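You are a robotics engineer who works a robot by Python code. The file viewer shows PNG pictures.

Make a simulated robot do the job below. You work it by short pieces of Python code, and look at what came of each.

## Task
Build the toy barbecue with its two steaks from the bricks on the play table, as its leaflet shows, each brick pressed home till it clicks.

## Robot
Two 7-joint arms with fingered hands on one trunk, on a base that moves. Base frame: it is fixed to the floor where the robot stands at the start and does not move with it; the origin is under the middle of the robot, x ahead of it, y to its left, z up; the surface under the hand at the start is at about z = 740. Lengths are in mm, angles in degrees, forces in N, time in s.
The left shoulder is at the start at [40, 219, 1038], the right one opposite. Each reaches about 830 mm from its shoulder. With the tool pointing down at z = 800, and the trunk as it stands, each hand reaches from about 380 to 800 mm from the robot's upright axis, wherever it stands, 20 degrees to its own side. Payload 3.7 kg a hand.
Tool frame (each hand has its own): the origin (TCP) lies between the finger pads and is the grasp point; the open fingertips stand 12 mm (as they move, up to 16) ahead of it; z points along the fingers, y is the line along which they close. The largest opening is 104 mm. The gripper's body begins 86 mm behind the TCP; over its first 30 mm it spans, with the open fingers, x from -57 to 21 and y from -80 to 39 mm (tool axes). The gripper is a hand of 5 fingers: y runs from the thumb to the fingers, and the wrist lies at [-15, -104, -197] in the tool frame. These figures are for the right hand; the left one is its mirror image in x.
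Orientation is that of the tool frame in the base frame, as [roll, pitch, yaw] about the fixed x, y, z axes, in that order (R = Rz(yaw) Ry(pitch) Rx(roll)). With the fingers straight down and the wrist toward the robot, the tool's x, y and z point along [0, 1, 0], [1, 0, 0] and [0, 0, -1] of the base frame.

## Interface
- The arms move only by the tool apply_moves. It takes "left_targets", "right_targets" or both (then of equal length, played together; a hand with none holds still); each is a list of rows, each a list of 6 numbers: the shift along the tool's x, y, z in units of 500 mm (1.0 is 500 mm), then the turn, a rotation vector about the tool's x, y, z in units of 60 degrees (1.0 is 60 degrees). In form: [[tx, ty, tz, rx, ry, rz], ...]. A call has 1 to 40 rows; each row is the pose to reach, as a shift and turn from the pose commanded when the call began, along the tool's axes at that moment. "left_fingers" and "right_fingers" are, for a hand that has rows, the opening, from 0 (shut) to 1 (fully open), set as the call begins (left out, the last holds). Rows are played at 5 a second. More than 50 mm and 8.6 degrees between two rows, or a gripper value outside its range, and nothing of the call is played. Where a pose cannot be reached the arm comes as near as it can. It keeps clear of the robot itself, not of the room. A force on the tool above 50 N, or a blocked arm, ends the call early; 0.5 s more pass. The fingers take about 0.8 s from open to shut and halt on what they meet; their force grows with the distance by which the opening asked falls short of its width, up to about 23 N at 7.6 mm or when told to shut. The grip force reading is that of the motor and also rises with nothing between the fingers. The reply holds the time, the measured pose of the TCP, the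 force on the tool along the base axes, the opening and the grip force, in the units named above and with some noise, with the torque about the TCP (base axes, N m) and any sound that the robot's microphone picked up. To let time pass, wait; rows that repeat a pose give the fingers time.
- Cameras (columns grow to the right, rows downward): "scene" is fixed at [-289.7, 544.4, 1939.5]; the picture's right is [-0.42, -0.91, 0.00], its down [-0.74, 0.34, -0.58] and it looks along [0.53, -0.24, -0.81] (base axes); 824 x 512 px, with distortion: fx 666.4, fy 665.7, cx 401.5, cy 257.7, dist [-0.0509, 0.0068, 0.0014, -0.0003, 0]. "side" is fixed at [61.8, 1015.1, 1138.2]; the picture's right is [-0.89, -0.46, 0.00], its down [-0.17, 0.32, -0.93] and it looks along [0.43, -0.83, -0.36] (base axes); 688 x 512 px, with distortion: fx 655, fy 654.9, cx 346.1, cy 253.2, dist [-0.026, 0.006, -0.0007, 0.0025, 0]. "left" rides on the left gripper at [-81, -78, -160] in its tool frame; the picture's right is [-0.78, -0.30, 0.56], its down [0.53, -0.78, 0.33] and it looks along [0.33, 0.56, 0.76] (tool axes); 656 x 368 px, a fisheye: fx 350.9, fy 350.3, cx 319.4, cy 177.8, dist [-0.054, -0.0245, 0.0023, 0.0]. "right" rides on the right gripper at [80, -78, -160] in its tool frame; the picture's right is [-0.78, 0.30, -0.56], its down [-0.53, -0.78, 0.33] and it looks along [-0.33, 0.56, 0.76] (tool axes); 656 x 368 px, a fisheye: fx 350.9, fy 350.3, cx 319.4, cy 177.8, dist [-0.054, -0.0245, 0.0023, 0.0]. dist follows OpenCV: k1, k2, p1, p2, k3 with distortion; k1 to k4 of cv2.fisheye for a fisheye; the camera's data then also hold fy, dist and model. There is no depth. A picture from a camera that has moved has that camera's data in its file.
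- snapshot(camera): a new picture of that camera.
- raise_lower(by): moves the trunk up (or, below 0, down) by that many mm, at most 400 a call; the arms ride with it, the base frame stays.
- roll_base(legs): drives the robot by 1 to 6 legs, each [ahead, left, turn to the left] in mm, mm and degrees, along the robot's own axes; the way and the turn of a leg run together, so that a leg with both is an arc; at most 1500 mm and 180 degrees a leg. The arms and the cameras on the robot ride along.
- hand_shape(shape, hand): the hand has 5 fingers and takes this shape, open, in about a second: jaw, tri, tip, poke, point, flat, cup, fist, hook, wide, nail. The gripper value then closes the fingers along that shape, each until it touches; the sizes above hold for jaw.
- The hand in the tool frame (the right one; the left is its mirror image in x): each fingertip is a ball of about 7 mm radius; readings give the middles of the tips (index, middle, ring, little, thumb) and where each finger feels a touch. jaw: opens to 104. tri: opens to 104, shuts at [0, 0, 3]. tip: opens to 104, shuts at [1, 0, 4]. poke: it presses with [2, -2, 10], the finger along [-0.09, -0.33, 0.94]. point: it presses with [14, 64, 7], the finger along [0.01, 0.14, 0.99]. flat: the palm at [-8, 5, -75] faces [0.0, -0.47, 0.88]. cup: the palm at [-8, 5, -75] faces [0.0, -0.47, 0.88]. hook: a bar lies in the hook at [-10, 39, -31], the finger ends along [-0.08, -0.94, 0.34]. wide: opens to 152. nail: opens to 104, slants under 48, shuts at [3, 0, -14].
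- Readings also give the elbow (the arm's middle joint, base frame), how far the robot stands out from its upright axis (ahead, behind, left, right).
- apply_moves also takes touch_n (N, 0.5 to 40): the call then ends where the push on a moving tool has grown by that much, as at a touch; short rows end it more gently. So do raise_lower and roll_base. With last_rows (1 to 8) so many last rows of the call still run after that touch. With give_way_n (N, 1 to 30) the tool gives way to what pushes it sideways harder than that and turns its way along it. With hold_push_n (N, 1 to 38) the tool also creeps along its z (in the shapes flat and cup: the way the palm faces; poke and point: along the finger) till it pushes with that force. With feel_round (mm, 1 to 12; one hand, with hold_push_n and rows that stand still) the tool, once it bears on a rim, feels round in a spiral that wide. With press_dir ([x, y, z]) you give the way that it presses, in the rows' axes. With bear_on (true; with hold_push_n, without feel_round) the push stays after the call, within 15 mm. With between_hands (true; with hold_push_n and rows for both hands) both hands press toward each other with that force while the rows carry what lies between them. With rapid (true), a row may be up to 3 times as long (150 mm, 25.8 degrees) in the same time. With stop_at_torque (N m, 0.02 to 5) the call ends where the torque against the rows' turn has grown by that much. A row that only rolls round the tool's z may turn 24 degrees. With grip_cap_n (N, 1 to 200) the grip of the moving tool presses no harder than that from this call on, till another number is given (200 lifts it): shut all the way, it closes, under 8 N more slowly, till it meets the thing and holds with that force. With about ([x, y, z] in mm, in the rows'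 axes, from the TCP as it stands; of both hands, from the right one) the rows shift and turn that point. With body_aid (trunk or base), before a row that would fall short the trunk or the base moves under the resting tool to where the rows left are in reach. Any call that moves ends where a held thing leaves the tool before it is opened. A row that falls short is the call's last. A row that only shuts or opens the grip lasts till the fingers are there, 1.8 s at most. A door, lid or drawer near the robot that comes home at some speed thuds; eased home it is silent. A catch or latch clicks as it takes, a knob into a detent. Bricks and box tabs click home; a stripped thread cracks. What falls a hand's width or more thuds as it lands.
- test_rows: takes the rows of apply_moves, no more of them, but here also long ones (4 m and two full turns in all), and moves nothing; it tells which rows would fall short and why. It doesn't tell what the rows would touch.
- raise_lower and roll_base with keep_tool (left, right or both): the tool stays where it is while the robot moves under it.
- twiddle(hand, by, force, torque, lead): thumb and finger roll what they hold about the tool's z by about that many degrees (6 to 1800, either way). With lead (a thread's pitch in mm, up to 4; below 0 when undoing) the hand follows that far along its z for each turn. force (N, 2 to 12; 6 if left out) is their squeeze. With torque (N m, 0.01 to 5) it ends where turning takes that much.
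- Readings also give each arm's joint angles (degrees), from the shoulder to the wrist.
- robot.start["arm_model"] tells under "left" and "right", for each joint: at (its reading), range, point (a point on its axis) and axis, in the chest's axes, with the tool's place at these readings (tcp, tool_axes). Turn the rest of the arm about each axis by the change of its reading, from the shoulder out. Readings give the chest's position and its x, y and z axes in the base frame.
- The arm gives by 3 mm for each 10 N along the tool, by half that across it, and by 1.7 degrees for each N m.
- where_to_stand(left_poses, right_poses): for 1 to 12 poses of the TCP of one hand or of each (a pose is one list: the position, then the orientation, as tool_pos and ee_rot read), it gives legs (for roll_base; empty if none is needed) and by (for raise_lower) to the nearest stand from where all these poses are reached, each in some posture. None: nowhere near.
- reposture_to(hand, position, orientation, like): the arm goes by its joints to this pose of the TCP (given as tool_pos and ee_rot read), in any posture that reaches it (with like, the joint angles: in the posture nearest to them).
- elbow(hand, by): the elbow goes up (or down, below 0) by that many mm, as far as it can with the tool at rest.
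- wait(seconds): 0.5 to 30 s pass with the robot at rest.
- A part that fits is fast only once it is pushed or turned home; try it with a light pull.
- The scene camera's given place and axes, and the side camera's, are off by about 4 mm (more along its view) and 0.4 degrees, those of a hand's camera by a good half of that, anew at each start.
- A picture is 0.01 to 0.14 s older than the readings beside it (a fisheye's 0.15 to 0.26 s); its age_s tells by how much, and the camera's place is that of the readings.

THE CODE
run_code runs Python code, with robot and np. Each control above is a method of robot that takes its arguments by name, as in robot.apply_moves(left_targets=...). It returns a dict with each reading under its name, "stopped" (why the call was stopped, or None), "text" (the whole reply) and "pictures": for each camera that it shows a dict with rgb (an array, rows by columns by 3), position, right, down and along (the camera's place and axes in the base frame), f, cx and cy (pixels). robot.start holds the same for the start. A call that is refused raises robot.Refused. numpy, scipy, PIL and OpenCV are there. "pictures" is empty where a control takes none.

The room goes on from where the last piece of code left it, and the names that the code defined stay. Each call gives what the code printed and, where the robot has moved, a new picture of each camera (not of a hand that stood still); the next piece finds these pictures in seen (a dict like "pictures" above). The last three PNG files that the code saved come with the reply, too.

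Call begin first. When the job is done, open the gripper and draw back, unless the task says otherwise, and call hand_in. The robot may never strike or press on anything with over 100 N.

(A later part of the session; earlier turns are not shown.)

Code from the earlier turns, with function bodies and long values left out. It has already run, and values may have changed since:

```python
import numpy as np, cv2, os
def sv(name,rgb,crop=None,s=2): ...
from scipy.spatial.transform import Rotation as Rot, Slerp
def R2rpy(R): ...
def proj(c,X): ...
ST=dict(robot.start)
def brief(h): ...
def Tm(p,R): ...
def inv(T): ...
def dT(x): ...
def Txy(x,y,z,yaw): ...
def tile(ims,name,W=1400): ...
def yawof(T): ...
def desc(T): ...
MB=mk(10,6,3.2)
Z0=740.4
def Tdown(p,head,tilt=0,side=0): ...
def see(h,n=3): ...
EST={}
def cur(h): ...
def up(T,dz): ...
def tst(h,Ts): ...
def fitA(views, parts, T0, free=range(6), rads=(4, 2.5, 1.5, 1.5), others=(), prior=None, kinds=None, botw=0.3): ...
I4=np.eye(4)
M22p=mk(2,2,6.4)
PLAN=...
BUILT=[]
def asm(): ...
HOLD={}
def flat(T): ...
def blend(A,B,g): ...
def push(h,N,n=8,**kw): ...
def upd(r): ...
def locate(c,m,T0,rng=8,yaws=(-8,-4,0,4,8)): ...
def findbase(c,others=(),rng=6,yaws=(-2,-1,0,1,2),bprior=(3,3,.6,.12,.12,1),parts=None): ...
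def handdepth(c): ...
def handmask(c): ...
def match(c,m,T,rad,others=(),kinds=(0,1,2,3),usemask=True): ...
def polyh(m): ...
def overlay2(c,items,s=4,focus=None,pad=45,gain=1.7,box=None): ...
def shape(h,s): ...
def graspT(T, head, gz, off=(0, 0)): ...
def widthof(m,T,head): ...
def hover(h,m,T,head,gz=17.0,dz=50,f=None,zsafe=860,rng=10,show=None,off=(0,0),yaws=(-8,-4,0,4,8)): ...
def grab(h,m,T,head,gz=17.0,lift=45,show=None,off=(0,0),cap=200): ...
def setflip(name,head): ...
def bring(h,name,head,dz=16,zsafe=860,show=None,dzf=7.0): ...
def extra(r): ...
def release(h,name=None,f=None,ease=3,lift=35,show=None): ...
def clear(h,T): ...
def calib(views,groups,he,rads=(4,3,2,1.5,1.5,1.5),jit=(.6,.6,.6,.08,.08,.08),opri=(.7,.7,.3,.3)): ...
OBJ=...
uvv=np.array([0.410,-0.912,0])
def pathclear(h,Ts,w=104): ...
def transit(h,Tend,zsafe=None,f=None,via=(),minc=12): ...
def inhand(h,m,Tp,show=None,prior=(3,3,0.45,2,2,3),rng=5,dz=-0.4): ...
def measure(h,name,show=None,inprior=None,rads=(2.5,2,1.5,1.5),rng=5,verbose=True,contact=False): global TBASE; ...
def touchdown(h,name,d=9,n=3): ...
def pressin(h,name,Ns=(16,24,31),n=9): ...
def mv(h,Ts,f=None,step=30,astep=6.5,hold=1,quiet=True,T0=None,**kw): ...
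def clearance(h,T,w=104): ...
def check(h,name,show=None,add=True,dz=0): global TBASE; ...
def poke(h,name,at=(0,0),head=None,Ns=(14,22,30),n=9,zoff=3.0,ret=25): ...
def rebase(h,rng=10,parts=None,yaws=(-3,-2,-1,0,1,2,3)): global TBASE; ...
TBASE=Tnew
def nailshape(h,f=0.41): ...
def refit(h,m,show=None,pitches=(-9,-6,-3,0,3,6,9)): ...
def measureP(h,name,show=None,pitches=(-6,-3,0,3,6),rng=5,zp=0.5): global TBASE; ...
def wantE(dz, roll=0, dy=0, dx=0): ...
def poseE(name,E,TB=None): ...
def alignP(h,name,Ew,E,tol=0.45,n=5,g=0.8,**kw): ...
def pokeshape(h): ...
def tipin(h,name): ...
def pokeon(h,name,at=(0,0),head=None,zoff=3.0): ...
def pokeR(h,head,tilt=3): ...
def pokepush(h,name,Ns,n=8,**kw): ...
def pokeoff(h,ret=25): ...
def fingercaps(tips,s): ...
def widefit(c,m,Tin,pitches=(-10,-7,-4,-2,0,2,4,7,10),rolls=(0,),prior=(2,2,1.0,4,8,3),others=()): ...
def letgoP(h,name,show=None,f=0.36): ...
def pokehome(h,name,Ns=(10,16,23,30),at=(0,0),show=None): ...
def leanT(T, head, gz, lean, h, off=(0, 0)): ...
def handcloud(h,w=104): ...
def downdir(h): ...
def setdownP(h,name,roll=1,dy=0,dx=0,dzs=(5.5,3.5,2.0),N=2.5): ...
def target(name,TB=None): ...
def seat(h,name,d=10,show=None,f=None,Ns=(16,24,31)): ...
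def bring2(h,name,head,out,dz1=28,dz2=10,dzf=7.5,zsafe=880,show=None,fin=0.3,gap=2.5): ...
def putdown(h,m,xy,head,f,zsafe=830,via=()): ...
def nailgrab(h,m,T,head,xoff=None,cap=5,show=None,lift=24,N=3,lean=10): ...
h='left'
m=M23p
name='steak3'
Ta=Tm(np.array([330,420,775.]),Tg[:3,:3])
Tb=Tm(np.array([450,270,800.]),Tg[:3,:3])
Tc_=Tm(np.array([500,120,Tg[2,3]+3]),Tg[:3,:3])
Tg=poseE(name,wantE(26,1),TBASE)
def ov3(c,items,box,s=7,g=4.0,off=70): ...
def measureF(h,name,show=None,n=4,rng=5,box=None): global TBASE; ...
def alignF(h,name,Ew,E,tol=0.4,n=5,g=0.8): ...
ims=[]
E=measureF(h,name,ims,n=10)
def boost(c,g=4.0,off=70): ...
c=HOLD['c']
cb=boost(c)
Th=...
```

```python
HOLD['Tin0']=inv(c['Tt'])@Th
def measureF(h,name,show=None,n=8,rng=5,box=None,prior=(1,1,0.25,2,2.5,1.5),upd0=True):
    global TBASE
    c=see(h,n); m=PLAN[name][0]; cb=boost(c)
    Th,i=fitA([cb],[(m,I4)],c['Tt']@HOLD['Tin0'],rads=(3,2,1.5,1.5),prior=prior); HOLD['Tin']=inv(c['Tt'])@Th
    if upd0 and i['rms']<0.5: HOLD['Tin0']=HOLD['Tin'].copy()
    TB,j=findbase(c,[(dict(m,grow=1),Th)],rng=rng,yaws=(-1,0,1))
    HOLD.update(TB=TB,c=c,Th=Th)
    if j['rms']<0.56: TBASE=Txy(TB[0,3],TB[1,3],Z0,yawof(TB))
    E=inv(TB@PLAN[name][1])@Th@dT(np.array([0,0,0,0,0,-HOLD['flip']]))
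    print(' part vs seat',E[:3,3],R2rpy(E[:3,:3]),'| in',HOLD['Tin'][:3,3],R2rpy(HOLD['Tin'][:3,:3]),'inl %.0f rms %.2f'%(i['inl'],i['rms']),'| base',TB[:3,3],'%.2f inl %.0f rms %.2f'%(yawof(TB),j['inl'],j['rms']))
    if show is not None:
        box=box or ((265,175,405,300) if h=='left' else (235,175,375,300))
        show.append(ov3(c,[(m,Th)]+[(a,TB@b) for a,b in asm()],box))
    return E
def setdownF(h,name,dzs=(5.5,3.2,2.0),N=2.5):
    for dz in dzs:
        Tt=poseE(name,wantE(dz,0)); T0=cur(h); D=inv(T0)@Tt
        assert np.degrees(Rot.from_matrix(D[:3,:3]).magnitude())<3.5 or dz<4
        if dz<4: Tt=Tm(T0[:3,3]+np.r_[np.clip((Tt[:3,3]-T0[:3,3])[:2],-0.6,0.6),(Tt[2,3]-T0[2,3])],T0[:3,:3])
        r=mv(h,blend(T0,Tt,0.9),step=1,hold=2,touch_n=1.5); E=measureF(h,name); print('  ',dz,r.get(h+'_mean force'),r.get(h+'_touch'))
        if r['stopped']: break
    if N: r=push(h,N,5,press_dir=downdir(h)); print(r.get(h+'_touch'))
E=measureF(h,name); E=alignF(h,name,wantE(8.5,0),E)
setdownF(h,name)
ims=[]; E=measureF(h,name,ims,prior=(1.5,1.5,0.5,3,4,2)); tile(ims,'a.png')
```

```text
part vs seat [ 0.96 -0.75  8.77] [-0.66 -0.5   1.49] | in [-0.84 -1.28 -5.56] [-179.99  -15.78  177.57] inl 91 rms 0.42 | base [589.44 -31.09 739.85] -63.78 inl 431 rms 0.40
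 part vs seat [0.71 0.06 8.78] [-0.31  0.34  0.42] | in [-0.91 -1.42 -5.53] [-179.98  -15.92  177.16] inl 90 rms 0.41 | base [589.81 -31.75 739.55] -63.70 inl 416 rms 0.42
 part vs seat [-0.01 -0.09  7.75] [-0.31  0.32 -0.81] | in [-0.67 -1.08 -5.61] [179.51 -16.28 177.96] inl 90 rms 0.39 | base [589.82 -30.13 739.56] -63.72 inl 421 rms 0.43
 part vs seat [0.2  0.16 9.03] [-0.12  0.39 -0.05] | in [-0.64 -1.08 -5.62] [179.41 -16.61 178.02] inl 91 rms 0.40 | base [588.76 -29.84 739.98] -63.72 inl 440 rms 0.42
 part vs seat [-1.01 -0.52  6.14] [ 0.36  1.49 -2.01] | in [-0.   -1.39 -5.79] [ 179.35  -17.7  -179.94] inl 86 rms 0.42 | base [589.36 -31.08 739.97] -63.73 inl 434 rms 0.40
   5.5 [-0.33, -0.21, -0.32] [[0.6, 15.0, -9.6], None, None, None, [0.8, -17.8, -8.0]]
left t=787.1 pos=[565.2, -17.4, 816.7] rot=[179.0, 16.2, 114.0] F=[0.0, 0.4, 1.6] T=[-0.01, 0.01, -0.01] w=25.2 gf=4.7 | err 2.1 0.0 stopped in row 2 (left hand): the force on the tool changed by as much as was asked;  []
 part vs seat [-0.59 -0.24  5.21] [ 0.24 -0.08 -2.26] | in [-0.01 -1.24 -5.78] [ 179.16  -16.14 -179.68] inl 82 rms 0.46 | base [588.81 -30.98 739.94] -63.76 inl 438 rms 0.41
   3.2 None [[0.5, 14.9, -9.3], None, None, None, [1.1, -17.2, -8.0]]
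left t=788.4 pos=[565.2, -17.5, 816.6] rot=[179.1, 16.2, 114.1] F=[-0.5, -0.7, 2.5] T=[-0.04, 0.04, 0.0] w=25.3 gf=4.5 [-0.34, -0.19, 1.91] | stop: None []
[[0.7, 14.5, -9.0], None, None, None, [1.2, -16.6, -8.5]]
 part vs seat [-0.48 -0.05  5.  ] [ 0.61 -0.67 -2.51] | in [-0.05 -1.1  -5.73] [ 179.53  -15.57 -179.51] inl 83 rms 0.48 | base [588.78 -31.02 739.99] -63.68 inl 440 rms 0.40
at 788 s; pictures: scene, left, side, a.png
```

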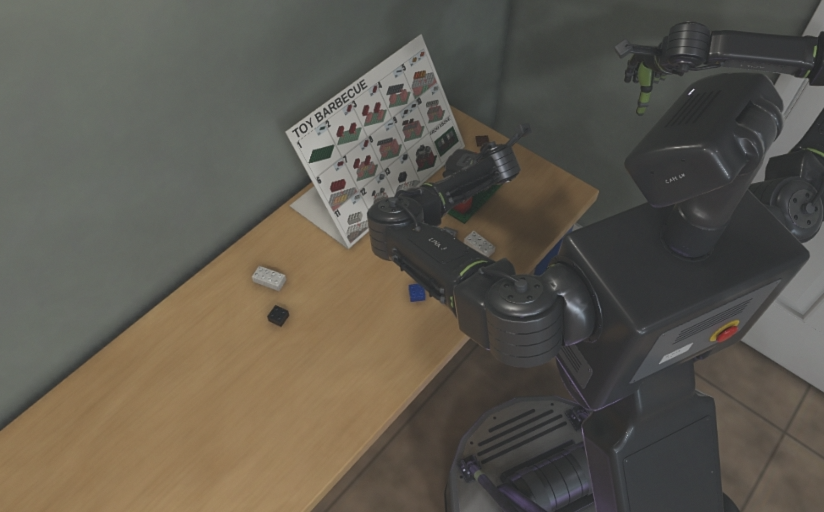

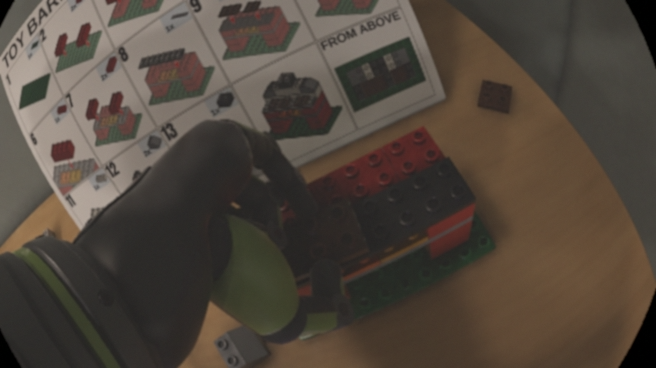

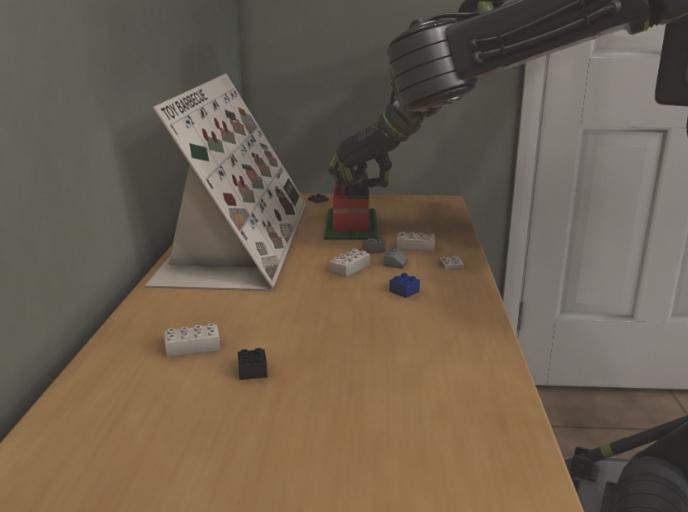

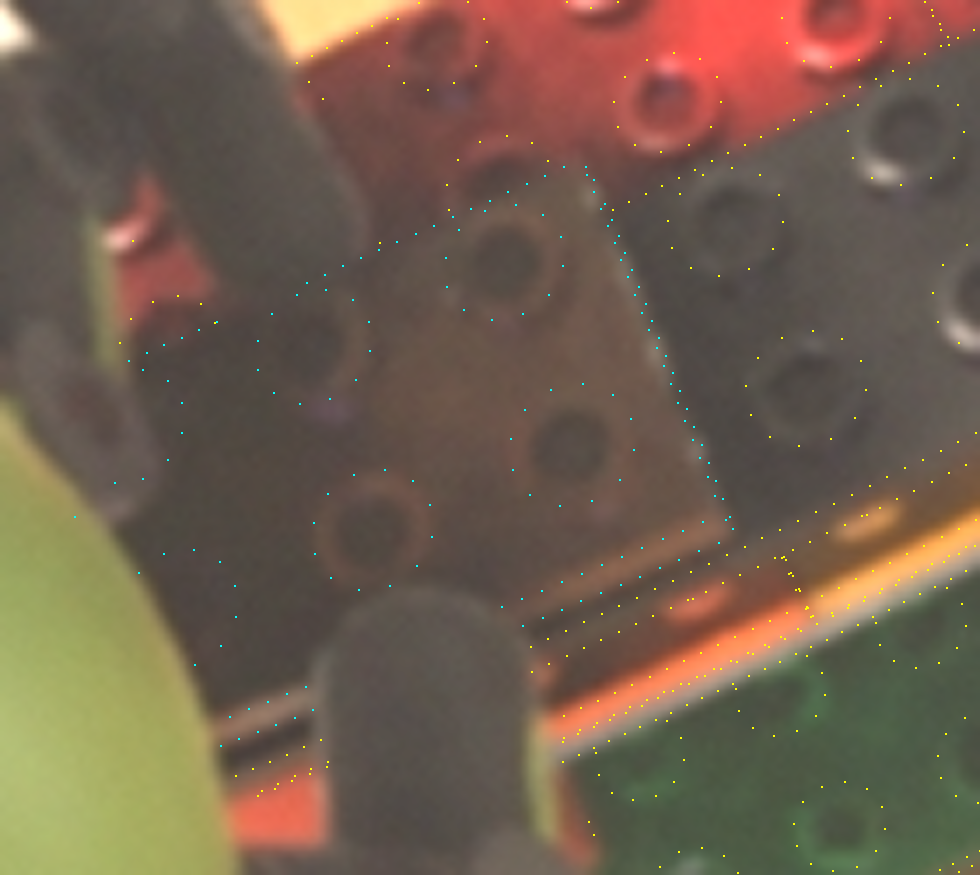

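```python
r=mv(h,poseE(name,wantE(5.6,0)),step=1,astep=1,hold=3); E=measureF(h,name)
if abs(R2rpy(E[:3,:3])[2])>0.8 or np.hypot(*E[:2,3])>0.6:
    r=mv(h,blend(cur(h),poseE(name,wantE(5.3,0)),0.8),step=1,astep=1,hold=3); E=measureF(h,name)
r=mv(h,up(cur(h),-3.5),step=1,hold=2,touch_n=1.5); E=measureF(h,name)
r=push(h,2.5,5,press_dir=downdir(h))
ims=[]; E=measureF(h,name,ims,prior=(1.5,1.5,0.5,3,4,2)); tile(ims,'a.png')
```

```text
part vs seat [ 0.46 -0.54  4.83] [ 0.71  0.38 -0.  ] | in [ 0.04 -1.18 -5.72] [-179.93  -15.97 -179.29] inl 88 rms 0.46 | base [588.62 -31.02 739.93] -63.92 inl 421 rms 0.40
 part vs seat [ 0.39 -0.52  4.97] [ 0.96 -0.11 -0.39] | in [ 0.02 -1.1  -5.7 ] [-179.18  -15.9  -179.02] inl 86 rms 0.45 | base [589.46 -29.63 740.86] -63.79 inl 435 rms 0.40
left t=791.6 pos=[565.6, -17.0, 816.3] rot=[-179.8, 15.9, 116.9] F=[-0.5, 0.6, 0.4] T=[0.01, 0.01, -0.05] w=25.3 gf=4.9 | err 2.7 0.1 stopped in row 3 (left hand): the force on the tool changed by as much as was asked;  []
 part vs seat [ 0.34 -0.5   4.64] [ 0.7   0.13 -0.26] | in [ 0.03 -1.02 -5.67] [-179.33  -16.07 -179.36] inl 83 rms 0.47 | base [589.22 -29.83 740.8 ] -63.59 inl 428 rms 0.39
left t=792.8 pos=[565.7, -17.1, 816.1] rot=[-179.8, 16.0, 116.8] F=[-1.6, 0.2, 2.5] T=[0.03, 0.02, -0.02] w=25.7 gf=5.1 [-0.73, -0.08, 1.74] | stop: None []
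 part vs seat [ 0.31 -0.35  4.32] [ 0.78 -0.22 -0.19] | in [-0.22 -0.97 -5.44] [-179.12  -15.8  -179.89] inl 86 rms 0.42 | base [589.48 -30.02 740.82] -63.23 inl 421 rms 0.40
at 793 s; pictures: scene, side, a.png
```

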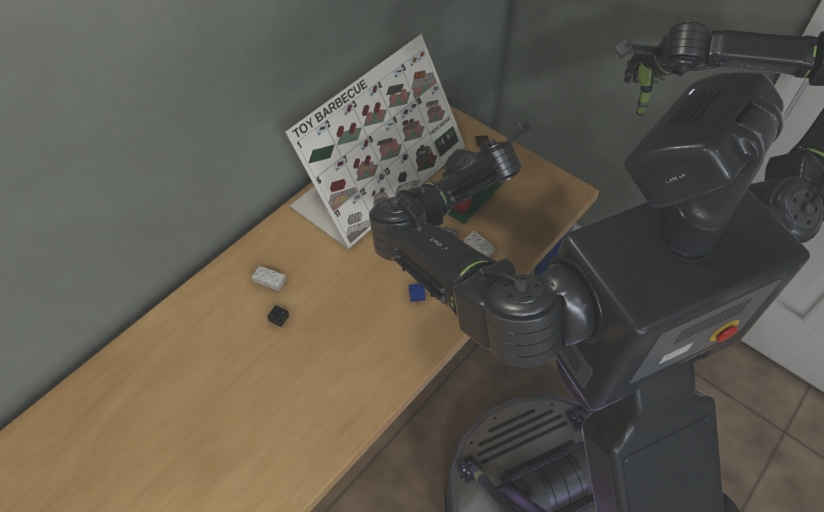

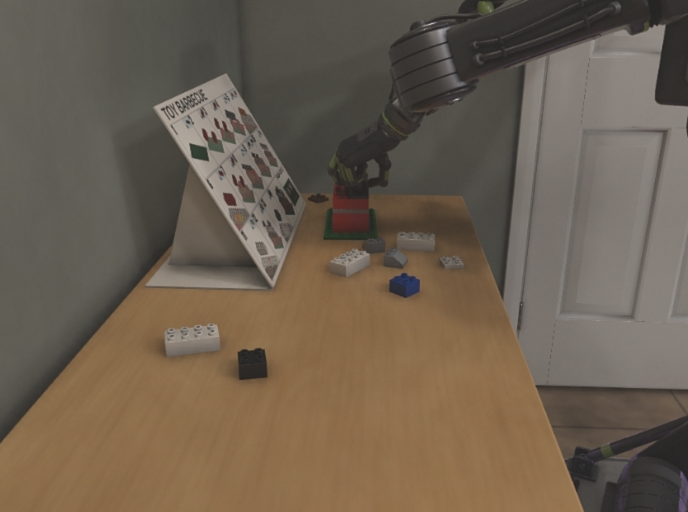

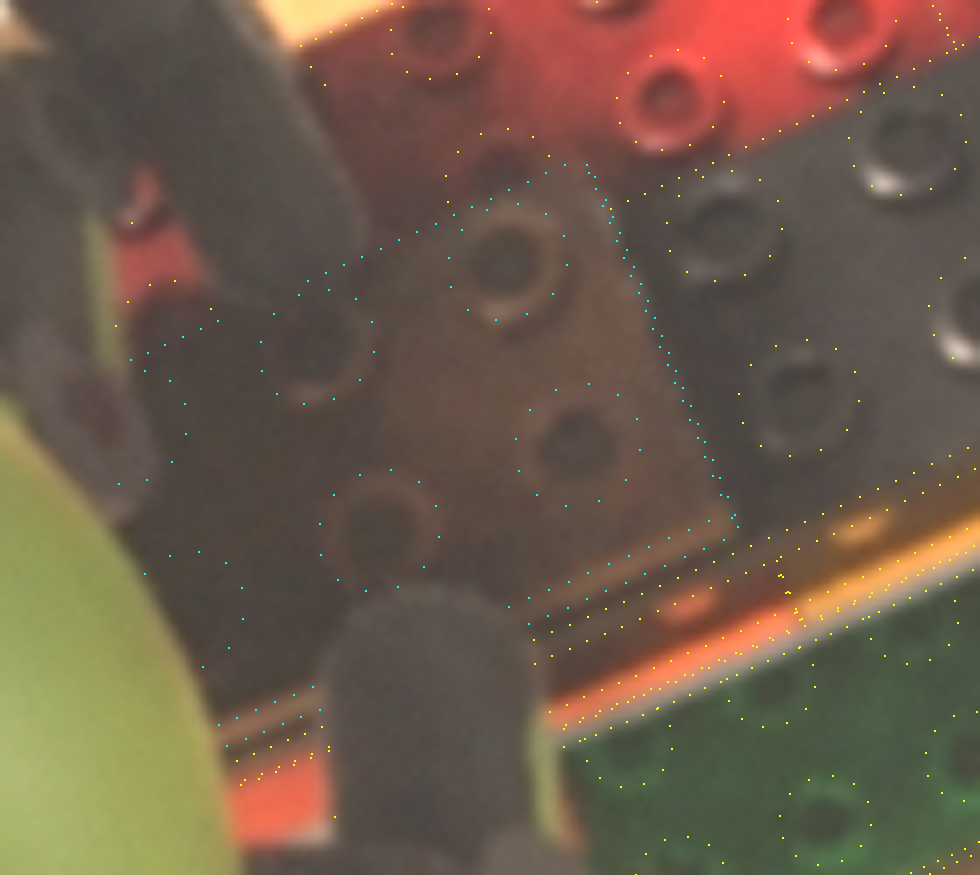

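```python
ims=[]; E=letgoP(h,name,ims)
c=HOLD['c']; cb=boost(c,3.5,60); TB=TBASE; oth=[(a,TB@b) for a,b in asm()]
Th,i=fitA([cb],[(m,I4)],TB@up(PLAN[name][1],3),rads=(3,2,1.5,1.5),prior=(2,2,1,2,2,3),others=oth); E=inv(TB@PLAN[name][1])@Th; print(desc(E),i['inl'],i['rms'])
tile([ov3(c,[(m,Th)]+oth,(290,150,500,310),s=6,g=3.5,off=60)],'a.png')
```

```text
CHECK steak3 [-0.04 -0.08  3.02] [-0.25  0.14  0.08] inl 37 rms 0.35 | base [591.25 -29.06 739.45] -63.27 inl 617 rms 0.47
xyz=[ 0.08 -0.28  2.57] rpy=[ 0.55 -0.13  0.08] 127.1933509260416 0.42570375701226393
at 797 s; pictures: scene, left, side, a.png
```

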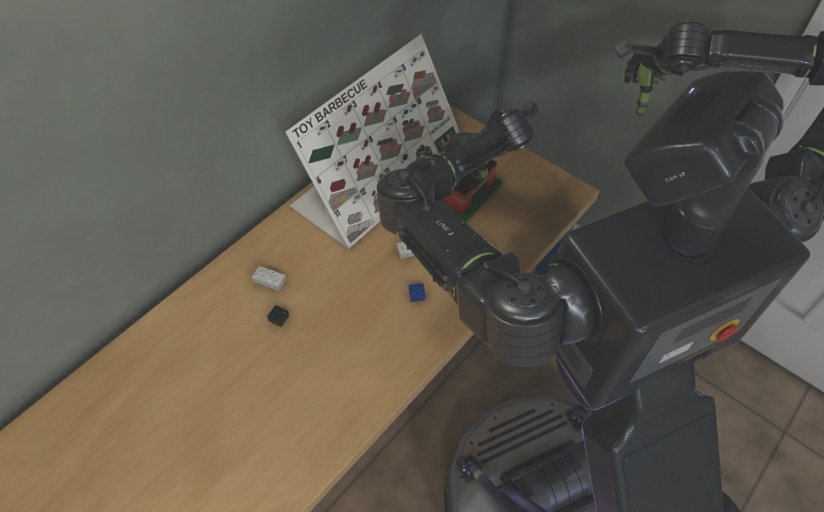

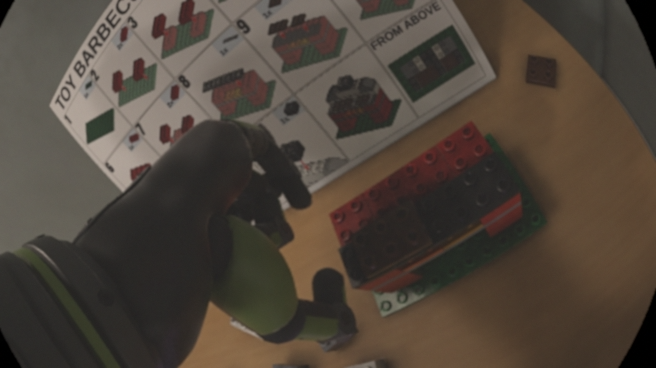

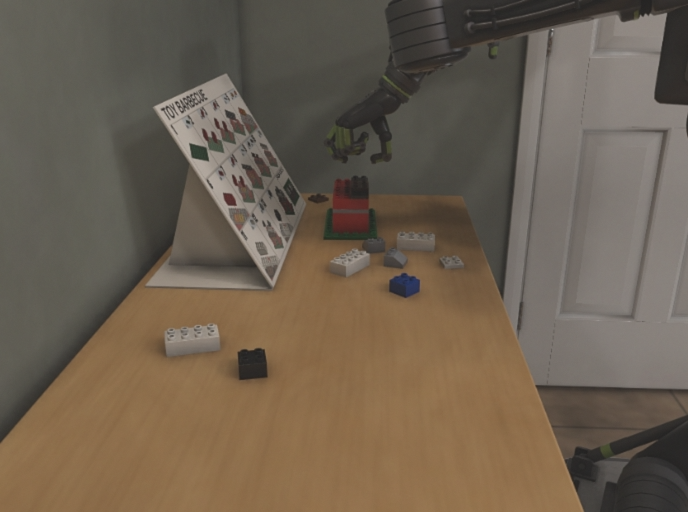

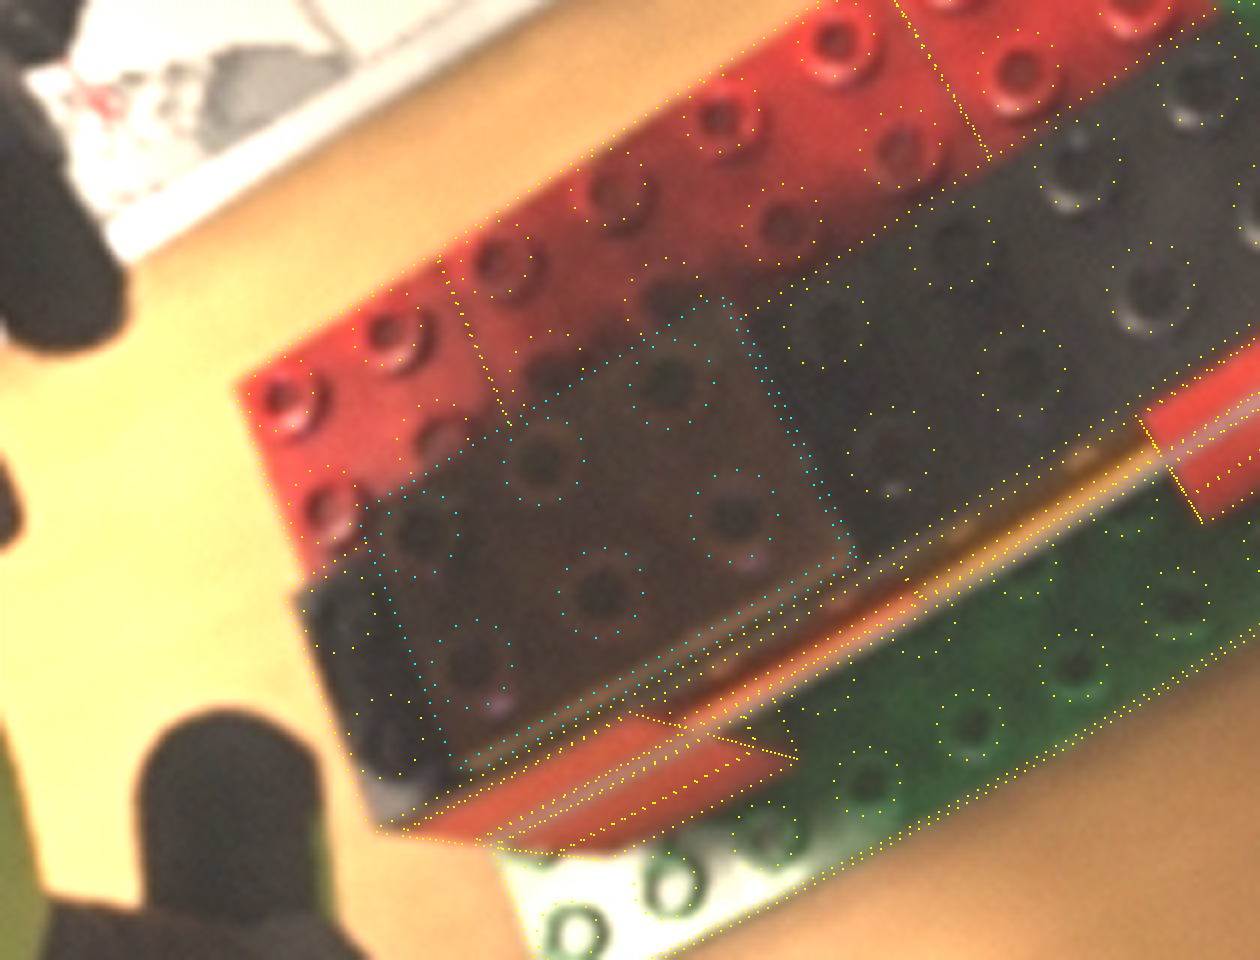

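```python
def pokehome(h,name,Ns=(10,16,23,30),at=(0,0),show=None,zoff=3):
    s=1 if h=='right' else -1
    pokeshape(h); pokeon(h,name,at=at,zoff=zoff); ok=pokepush(h,name,Ns); pokeoff(h,20); print('CLICK' if ok else 'NO CLICK')
    T0=cur(h); mv(h,Tdown(T0[:3,3]+[0,0,20]+45*s*uvv,yawof(TBASE)+90),hold=3)
    check(h,name,show,add=ok); return ok
def checkB(h,name,box=None,dz=0,s=6):
    c=see(h,8); cb=boost(c,3.5,60); TB=TBASE; m,Tp=PLAN[name]; oth=[(MB,TB)]+[(PLAN[k][0],TB@PLAN[k][1]) for k in BUILT if k!=name]
    Th,i=fitA([cb],[(m,I4)],TB@up(Tp,dz),rads=(3,2,1.5,1.5),prior=(2,2,2,3,3,3),others=oth); E=inv(TB@Tp)@Th; print(' checkB',name,desc(E),'%.0f %.2f'%(i['inl'],i['rms']))
    if box is None:
        u,v=proj(c,Th[:3,3][None])[0].astype(int); box=(max(0,u-100),max(0,v-80),min(656,u+100),min(368,v+80))
    return ov3(c,[(m,Th)]+oth,box,s=s,g=3.5,off=60)
ok=pokehome(h,name,Ns=(12,19,25,31),zoff=5.5)
tile([checkB(h,name)],'a.png')
```

```text
base [589.88 -29.62 739.78] -63.36 inl 598 rms 0.45 A=525.8
left t=803.0 pos=[564.0, -14.8, 839.4] rot=[176.9, 0.1, 116.7] F=[-0.3, -0.6, 0.8] T=[-0.02, 0.0, 0.0] w=0.0 gf=0.0 | err 7.3 0.1 stopped in row 9 (left hand): the force on the tool changed by as much as was asked;  []
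  tip [ 1.45 -0.28 13.81] [[-2.6, 0.4, 7.9], None, None, None, None]
left t=805.0 pos=[564.0, -15.0, 836.6] rot=[176.6, 0.3, 116.8] F=[-2.8, 0.1, 12.5] T=[0.0, 0.0, -0.01] w=0.0 gf=0.1 [-0.59, 0.21, 9.97] | stop: None []
  tip [ 2.54 -3.29 11.55] [-3.2, -2.8, 1.3]
  >> heard: click
left t=807.1 pos=[562.8, -17.2, 833.9] rot=[176.4, 0.6, 116.7] F=[-3.2, -0.6, 20.4] T=[-0.01, -0.02, 0.0] w=0.0 gf=0.1 [-3.76, -0.33, 16.88] | stop: None []
  tip [ 2.88 -1.53  7.09] [-2.1, 0.9, 3.3]
CLICK
 CHECK steak3 [ 0.04 -0.09  0.08] [-0.48  0.28  0.16] inl 39 rms 0.44 | base [596.02 -22.77 739.79] -65.34 inl 678 rms 0.45
 checkB steak3 xyz=[ 0.18 -0.25 -0.02] rpy=[-0.23  0.34  0.09] 137 0.44
at 810 s; pictures: scene, left, side, a.png
```

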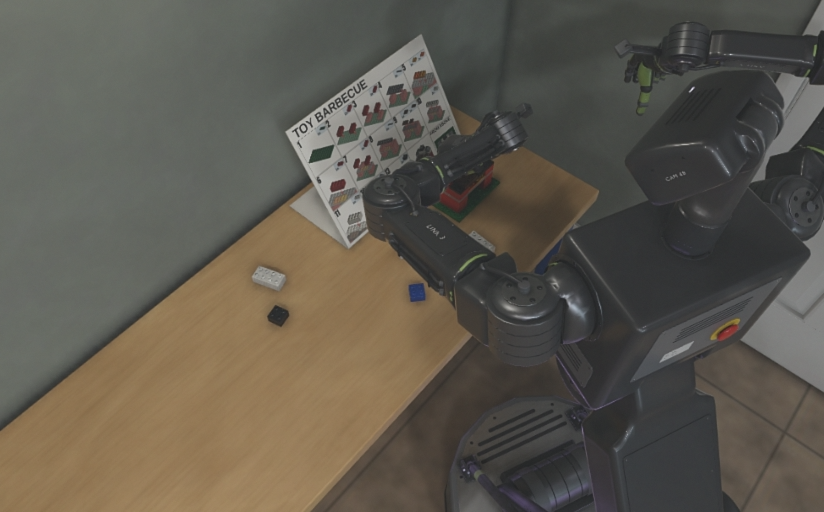

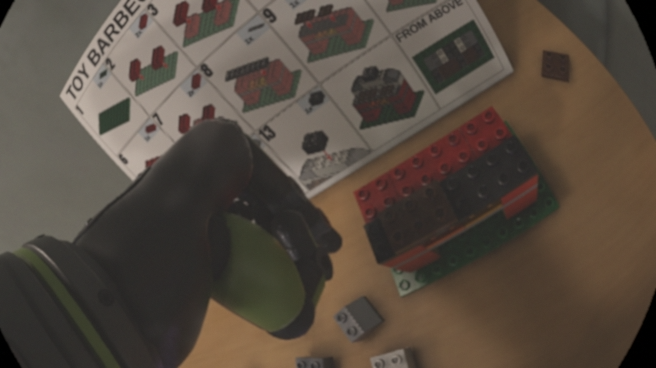

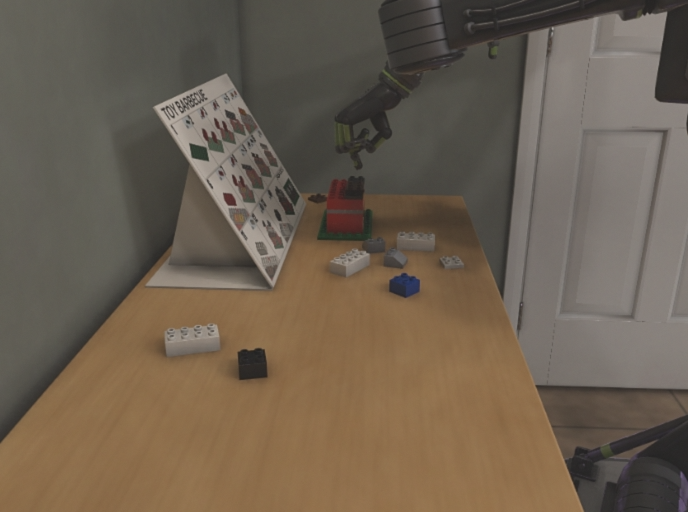

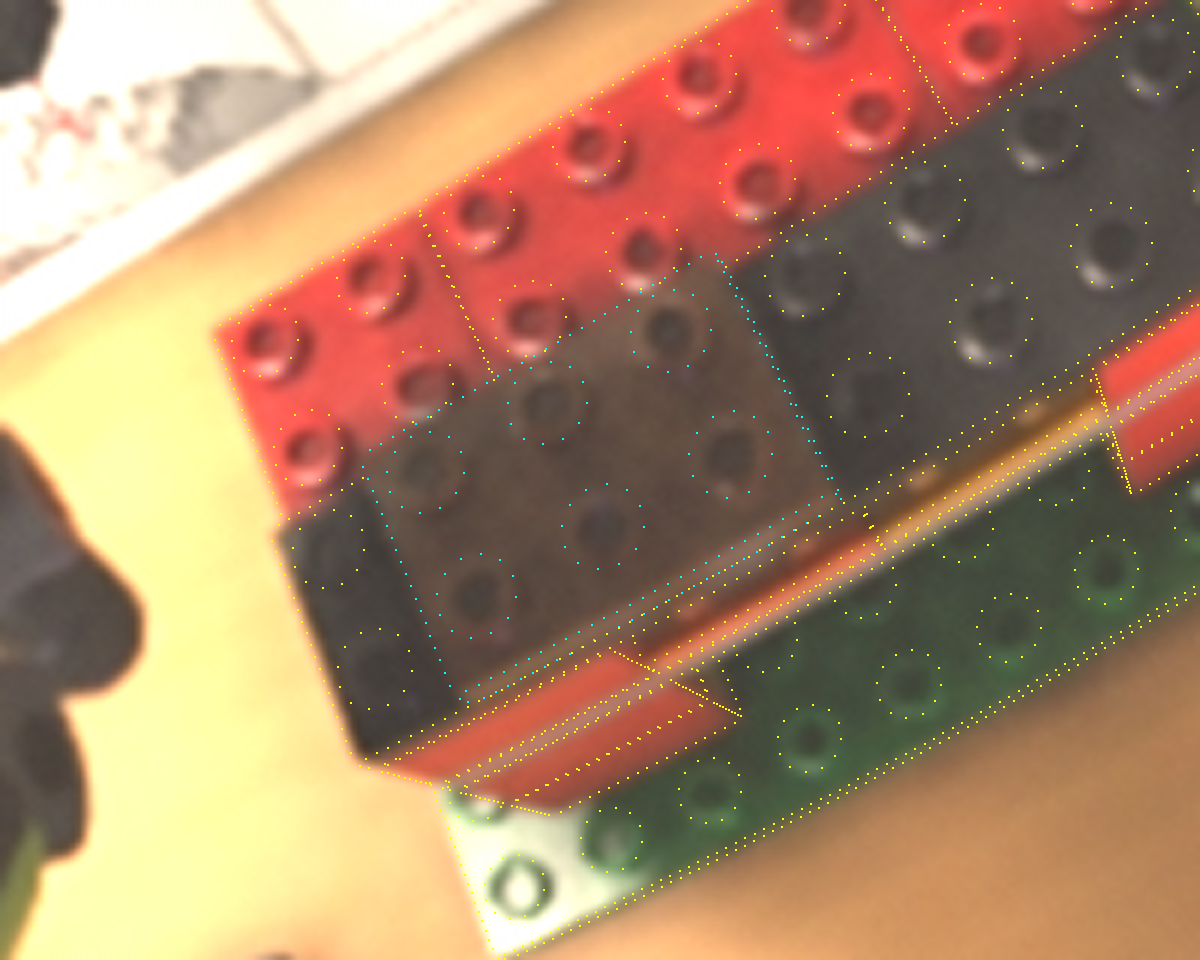

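```python
transit('left',Tdown([430,360,1000],20),900,via=[Tdown([480,150,930],22)])
r=upd(robot.raise_lower(by=-130)); EST.clear(); print(r['stopped'],brief('left'),brief('right'))
h='right'; m=M22p; T=OBJ['B2'][1] if isinstance(OBJ['B2'],tuple) else OBJ['B2']; print(desc(T))
nailshape(h)
head=-20.4
Ts=[up(graspT(T,head,0),60),leanT(T,head,14,10,h),leanT(T,head,-11,10,h)]
print(tst(h,Ts),[np.round(clearance(h,X,45),0) for X in Ts])
ims=[]; T=hover(h,m,T,head,gz=0,dz=50,f=0.41,zsafe=860,show=ims); tile(ims,'a.png')
```

```text
None left t=816.5 pos=[429.9, 357.9, 870.4] rot=[179.9, 0.2, 110.0] F=[-1.0, 0.5, -0.3] T=[0.0, 0.04, -0.01] w=0.0 gf=0.1 right t=816.5 pos=[463.7, -323.9, 911.9] rot=[179.7, -0.1, 62.7] F=[0.7, -0.5, -0.7] T=[-0.01, -0.02, -0.01] w=81.4 gf=0.1
xyz=[ 727.6 -145.7  740.4] rpy=[  0.     0.   -20.39]
every row is in reach [array([ 65., 194.]), array([ 48., 199.]), array([ 42., 199.])]
 found xyz=[ 726.05 -147.92  740.4 ] rpy=[  0.     0.   -20.48] inl 82 rms 0.37
at 822 s; pictures: scene, right, left, side, a.png
```

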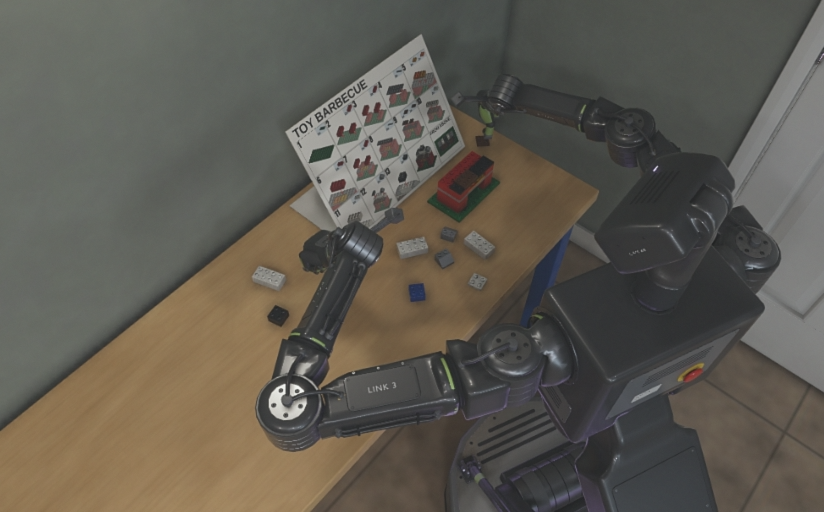

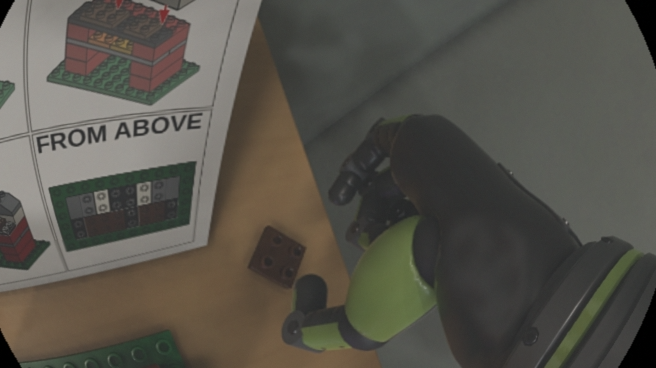

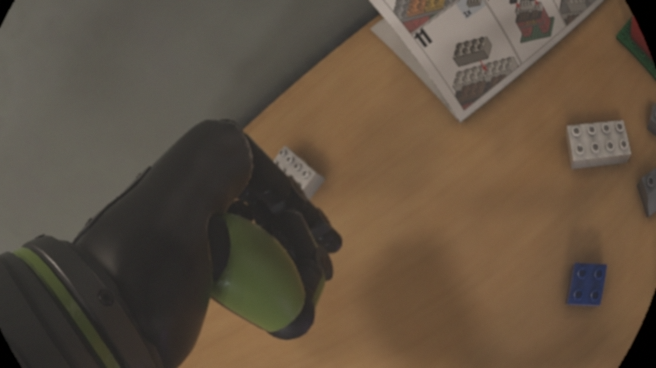

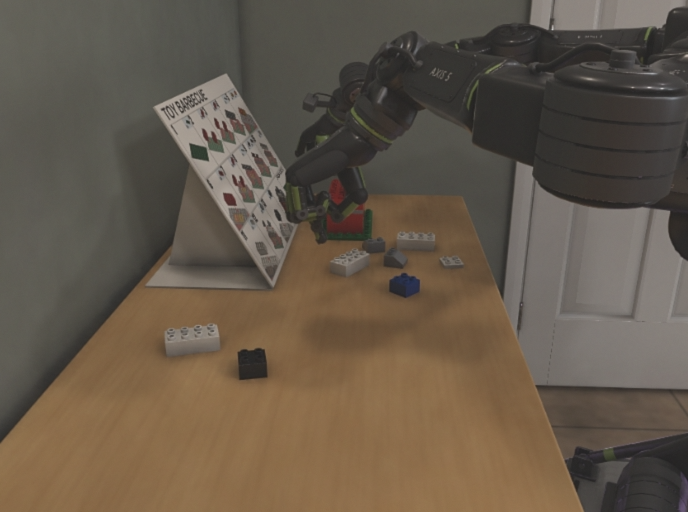

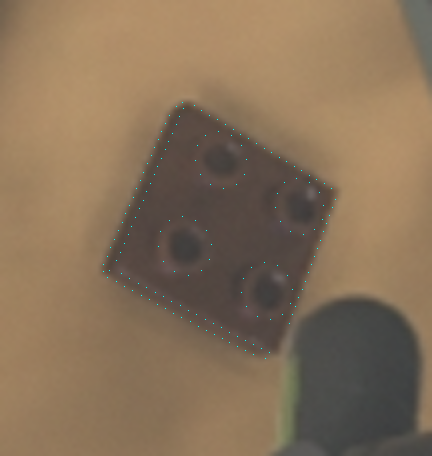

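```python
c=see(h,8); sv('b.png',np.clip(c['rgb']*2.2-25,0,255),crop=(30,0,230,260),s=5)
head=-20.5; ims=[]; nailgrab(h,m,T,head,lean=10,show=ims); tile(ims,'a.png')
```

```text
found xyz=[ 726.18 -147.43  740.4 ] rpy=[  0.     0.   -20.39] inl 79 rms 0.34
 over [-0.28  0.29 -1.09] inl 69 rms 0.35
right t=827.7 pos=[728.4, -146.5, 734.3] rot=[-179.9, -10.3, 69.5] F=[-1.5, -1.9, 1.8] T=[-0.01, 0.06, 0.03] w=42.5 gf=0.1 | err 4.1 0.1 stopped in row 7 (right hand): the force on the tool changed by as much as was asked; []
right t=828.8 pos=[728.5, -146.3, 734.3] rot=[-180.0, -10.3, 69.4] F=[0.6, 0.8, 3.9] T=[0.02, 0.09, -0.02] w=43.2 gf=0.0 [0.23, -0.55, 2.46] | stop: None []
right t=830.6 pos=[727.0, -146.3, 733.1] rot=[-179.7, -10.3, 69.4] F=[-0.9, -0.2, 3.6] T=[-0.01, 0.06, 0.01] w=26.2 gf=4.7 [-0.95, 0.11, 3.21] | stop: None []
[[0.2, 14.8, -11.0], None, None, None, [-0.4, -17.8, -8.2]]
 shut xyz=[ 1.14 -1.05 -7.6 ] rpy=[169.68   0.23  89.92] inl 54 rms 0.36
[[-0.3, 14.9, -10.3], None, None, None, [-0.8, -17.0, -9.0]] 25.5
 in hand xyz=[ 0.52 -0.37 -6.06] rpy=[166.5    2.65  89.49] inl 71 rms 0.45 w 25.5 5.0
at 832 s; pictures: scene, right, side, b.png, a.png
```

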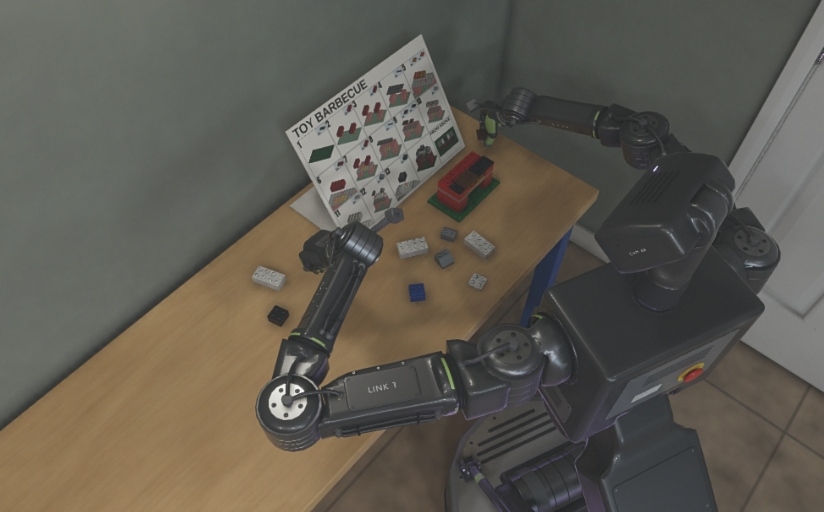

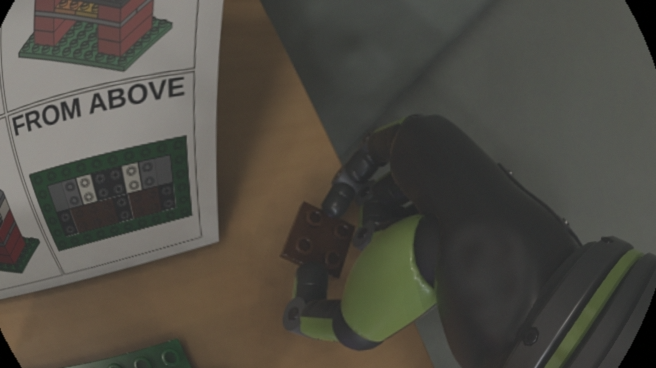

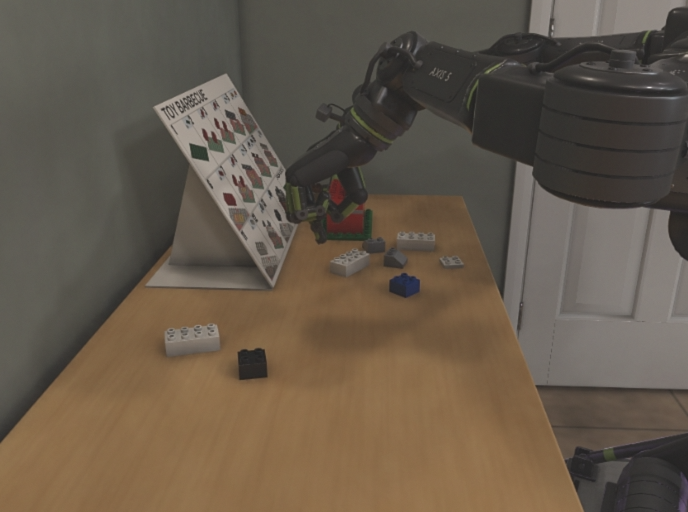

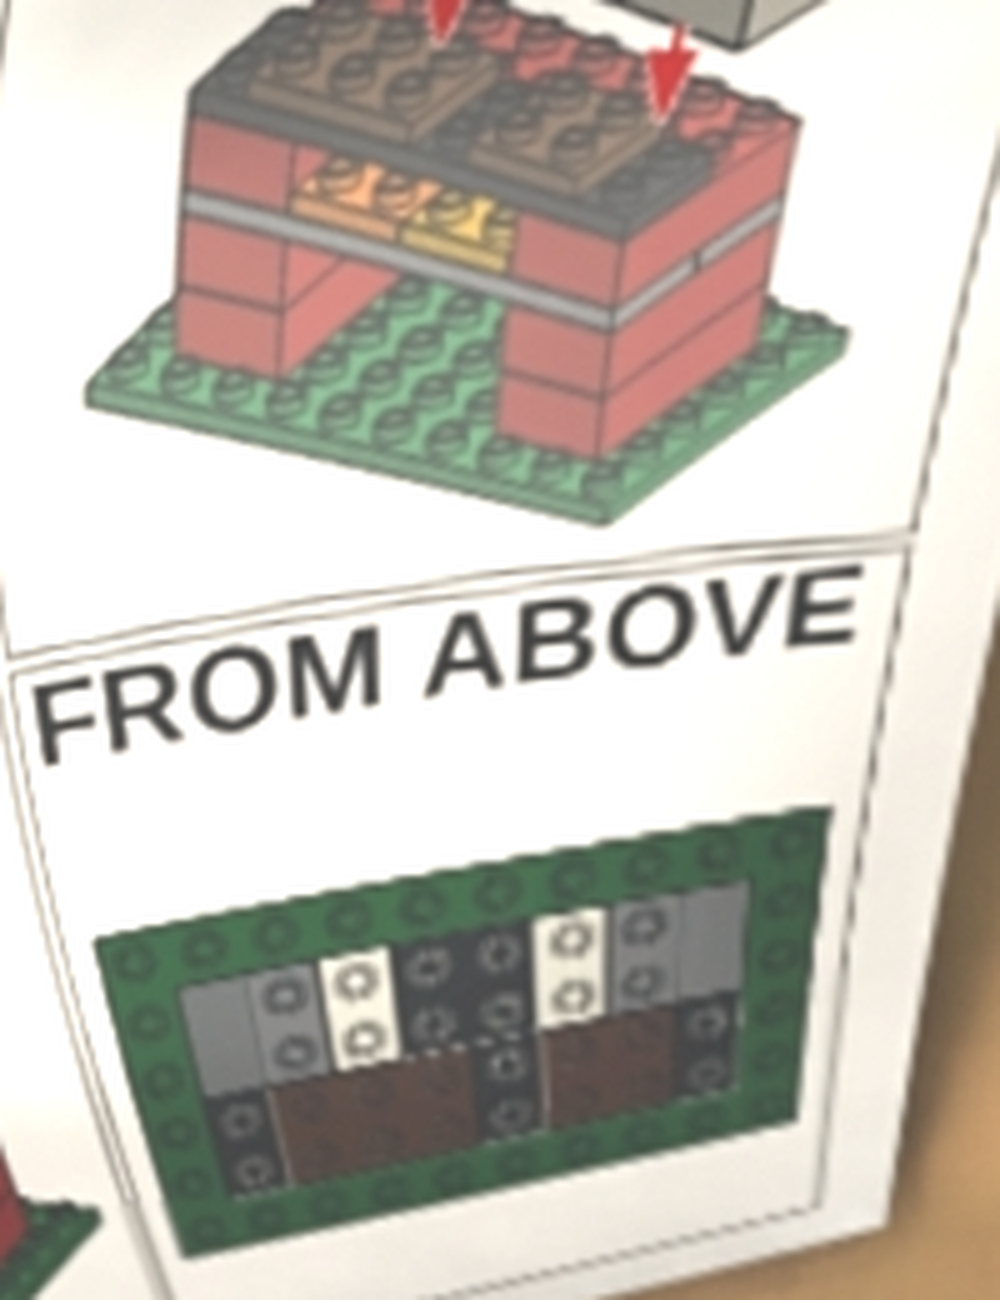

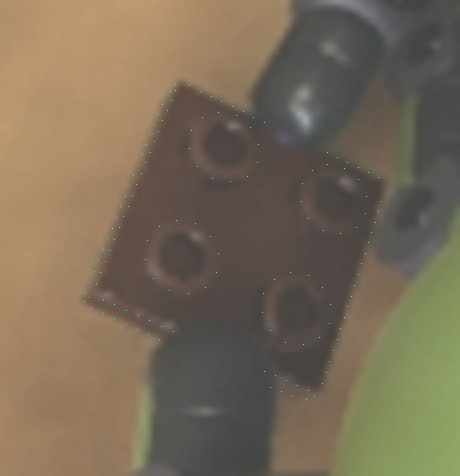

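```python
name='steak2'; setflip(name,25); print(HOLD['flip'])
Tg=poseE(name,wantE(26,0),TBASE); print(desc(Tg))
T0=cur(h); Ta=up(T0,30); Tb=Tm(np.array([660,-170,840.]),blend(T0,Tg,0.4)[:3,:3]); Tc_=Tm(np.array([600,-150,842.]),Tg[:3,:3])
print(tst(h,[Ta,Tb,Tc_,Tg]),pathclear(h,[Ta,Tb,Tc_,Tg],45).min(0))
assert pathclear(h,[Ta,Tb,Tc_,Tg],45).min()>25
mv(h,[Ta,Tb,Tc_],step=12,astep=3,hold=3); ims=[]; refit(h,m,pitches=(-4,-2,0,2,4)); refit(h,m,ims,pitches=(-2,0,2)); tile(ims,'a.png')
```

```text
90
xyz=[594.53 -57.67 837.17] rpy=[-177.23  -13.47  114.14]
every row is in reach 52.45219369606869
 in hand xyz=[ 0.34 -0.46 -5.75] rpy=[162.94  -0.89  88.73] inl 92 rms 0.43 w 25.4 5.6
 in hand xyz=[ 0.18 -0.32 -5.51] rpy=[162.68  -0.84  88.77] inl 93 rms 0.43 w 25.4 5.6
at 837 s; pictures: scene, right, side, a.png
```

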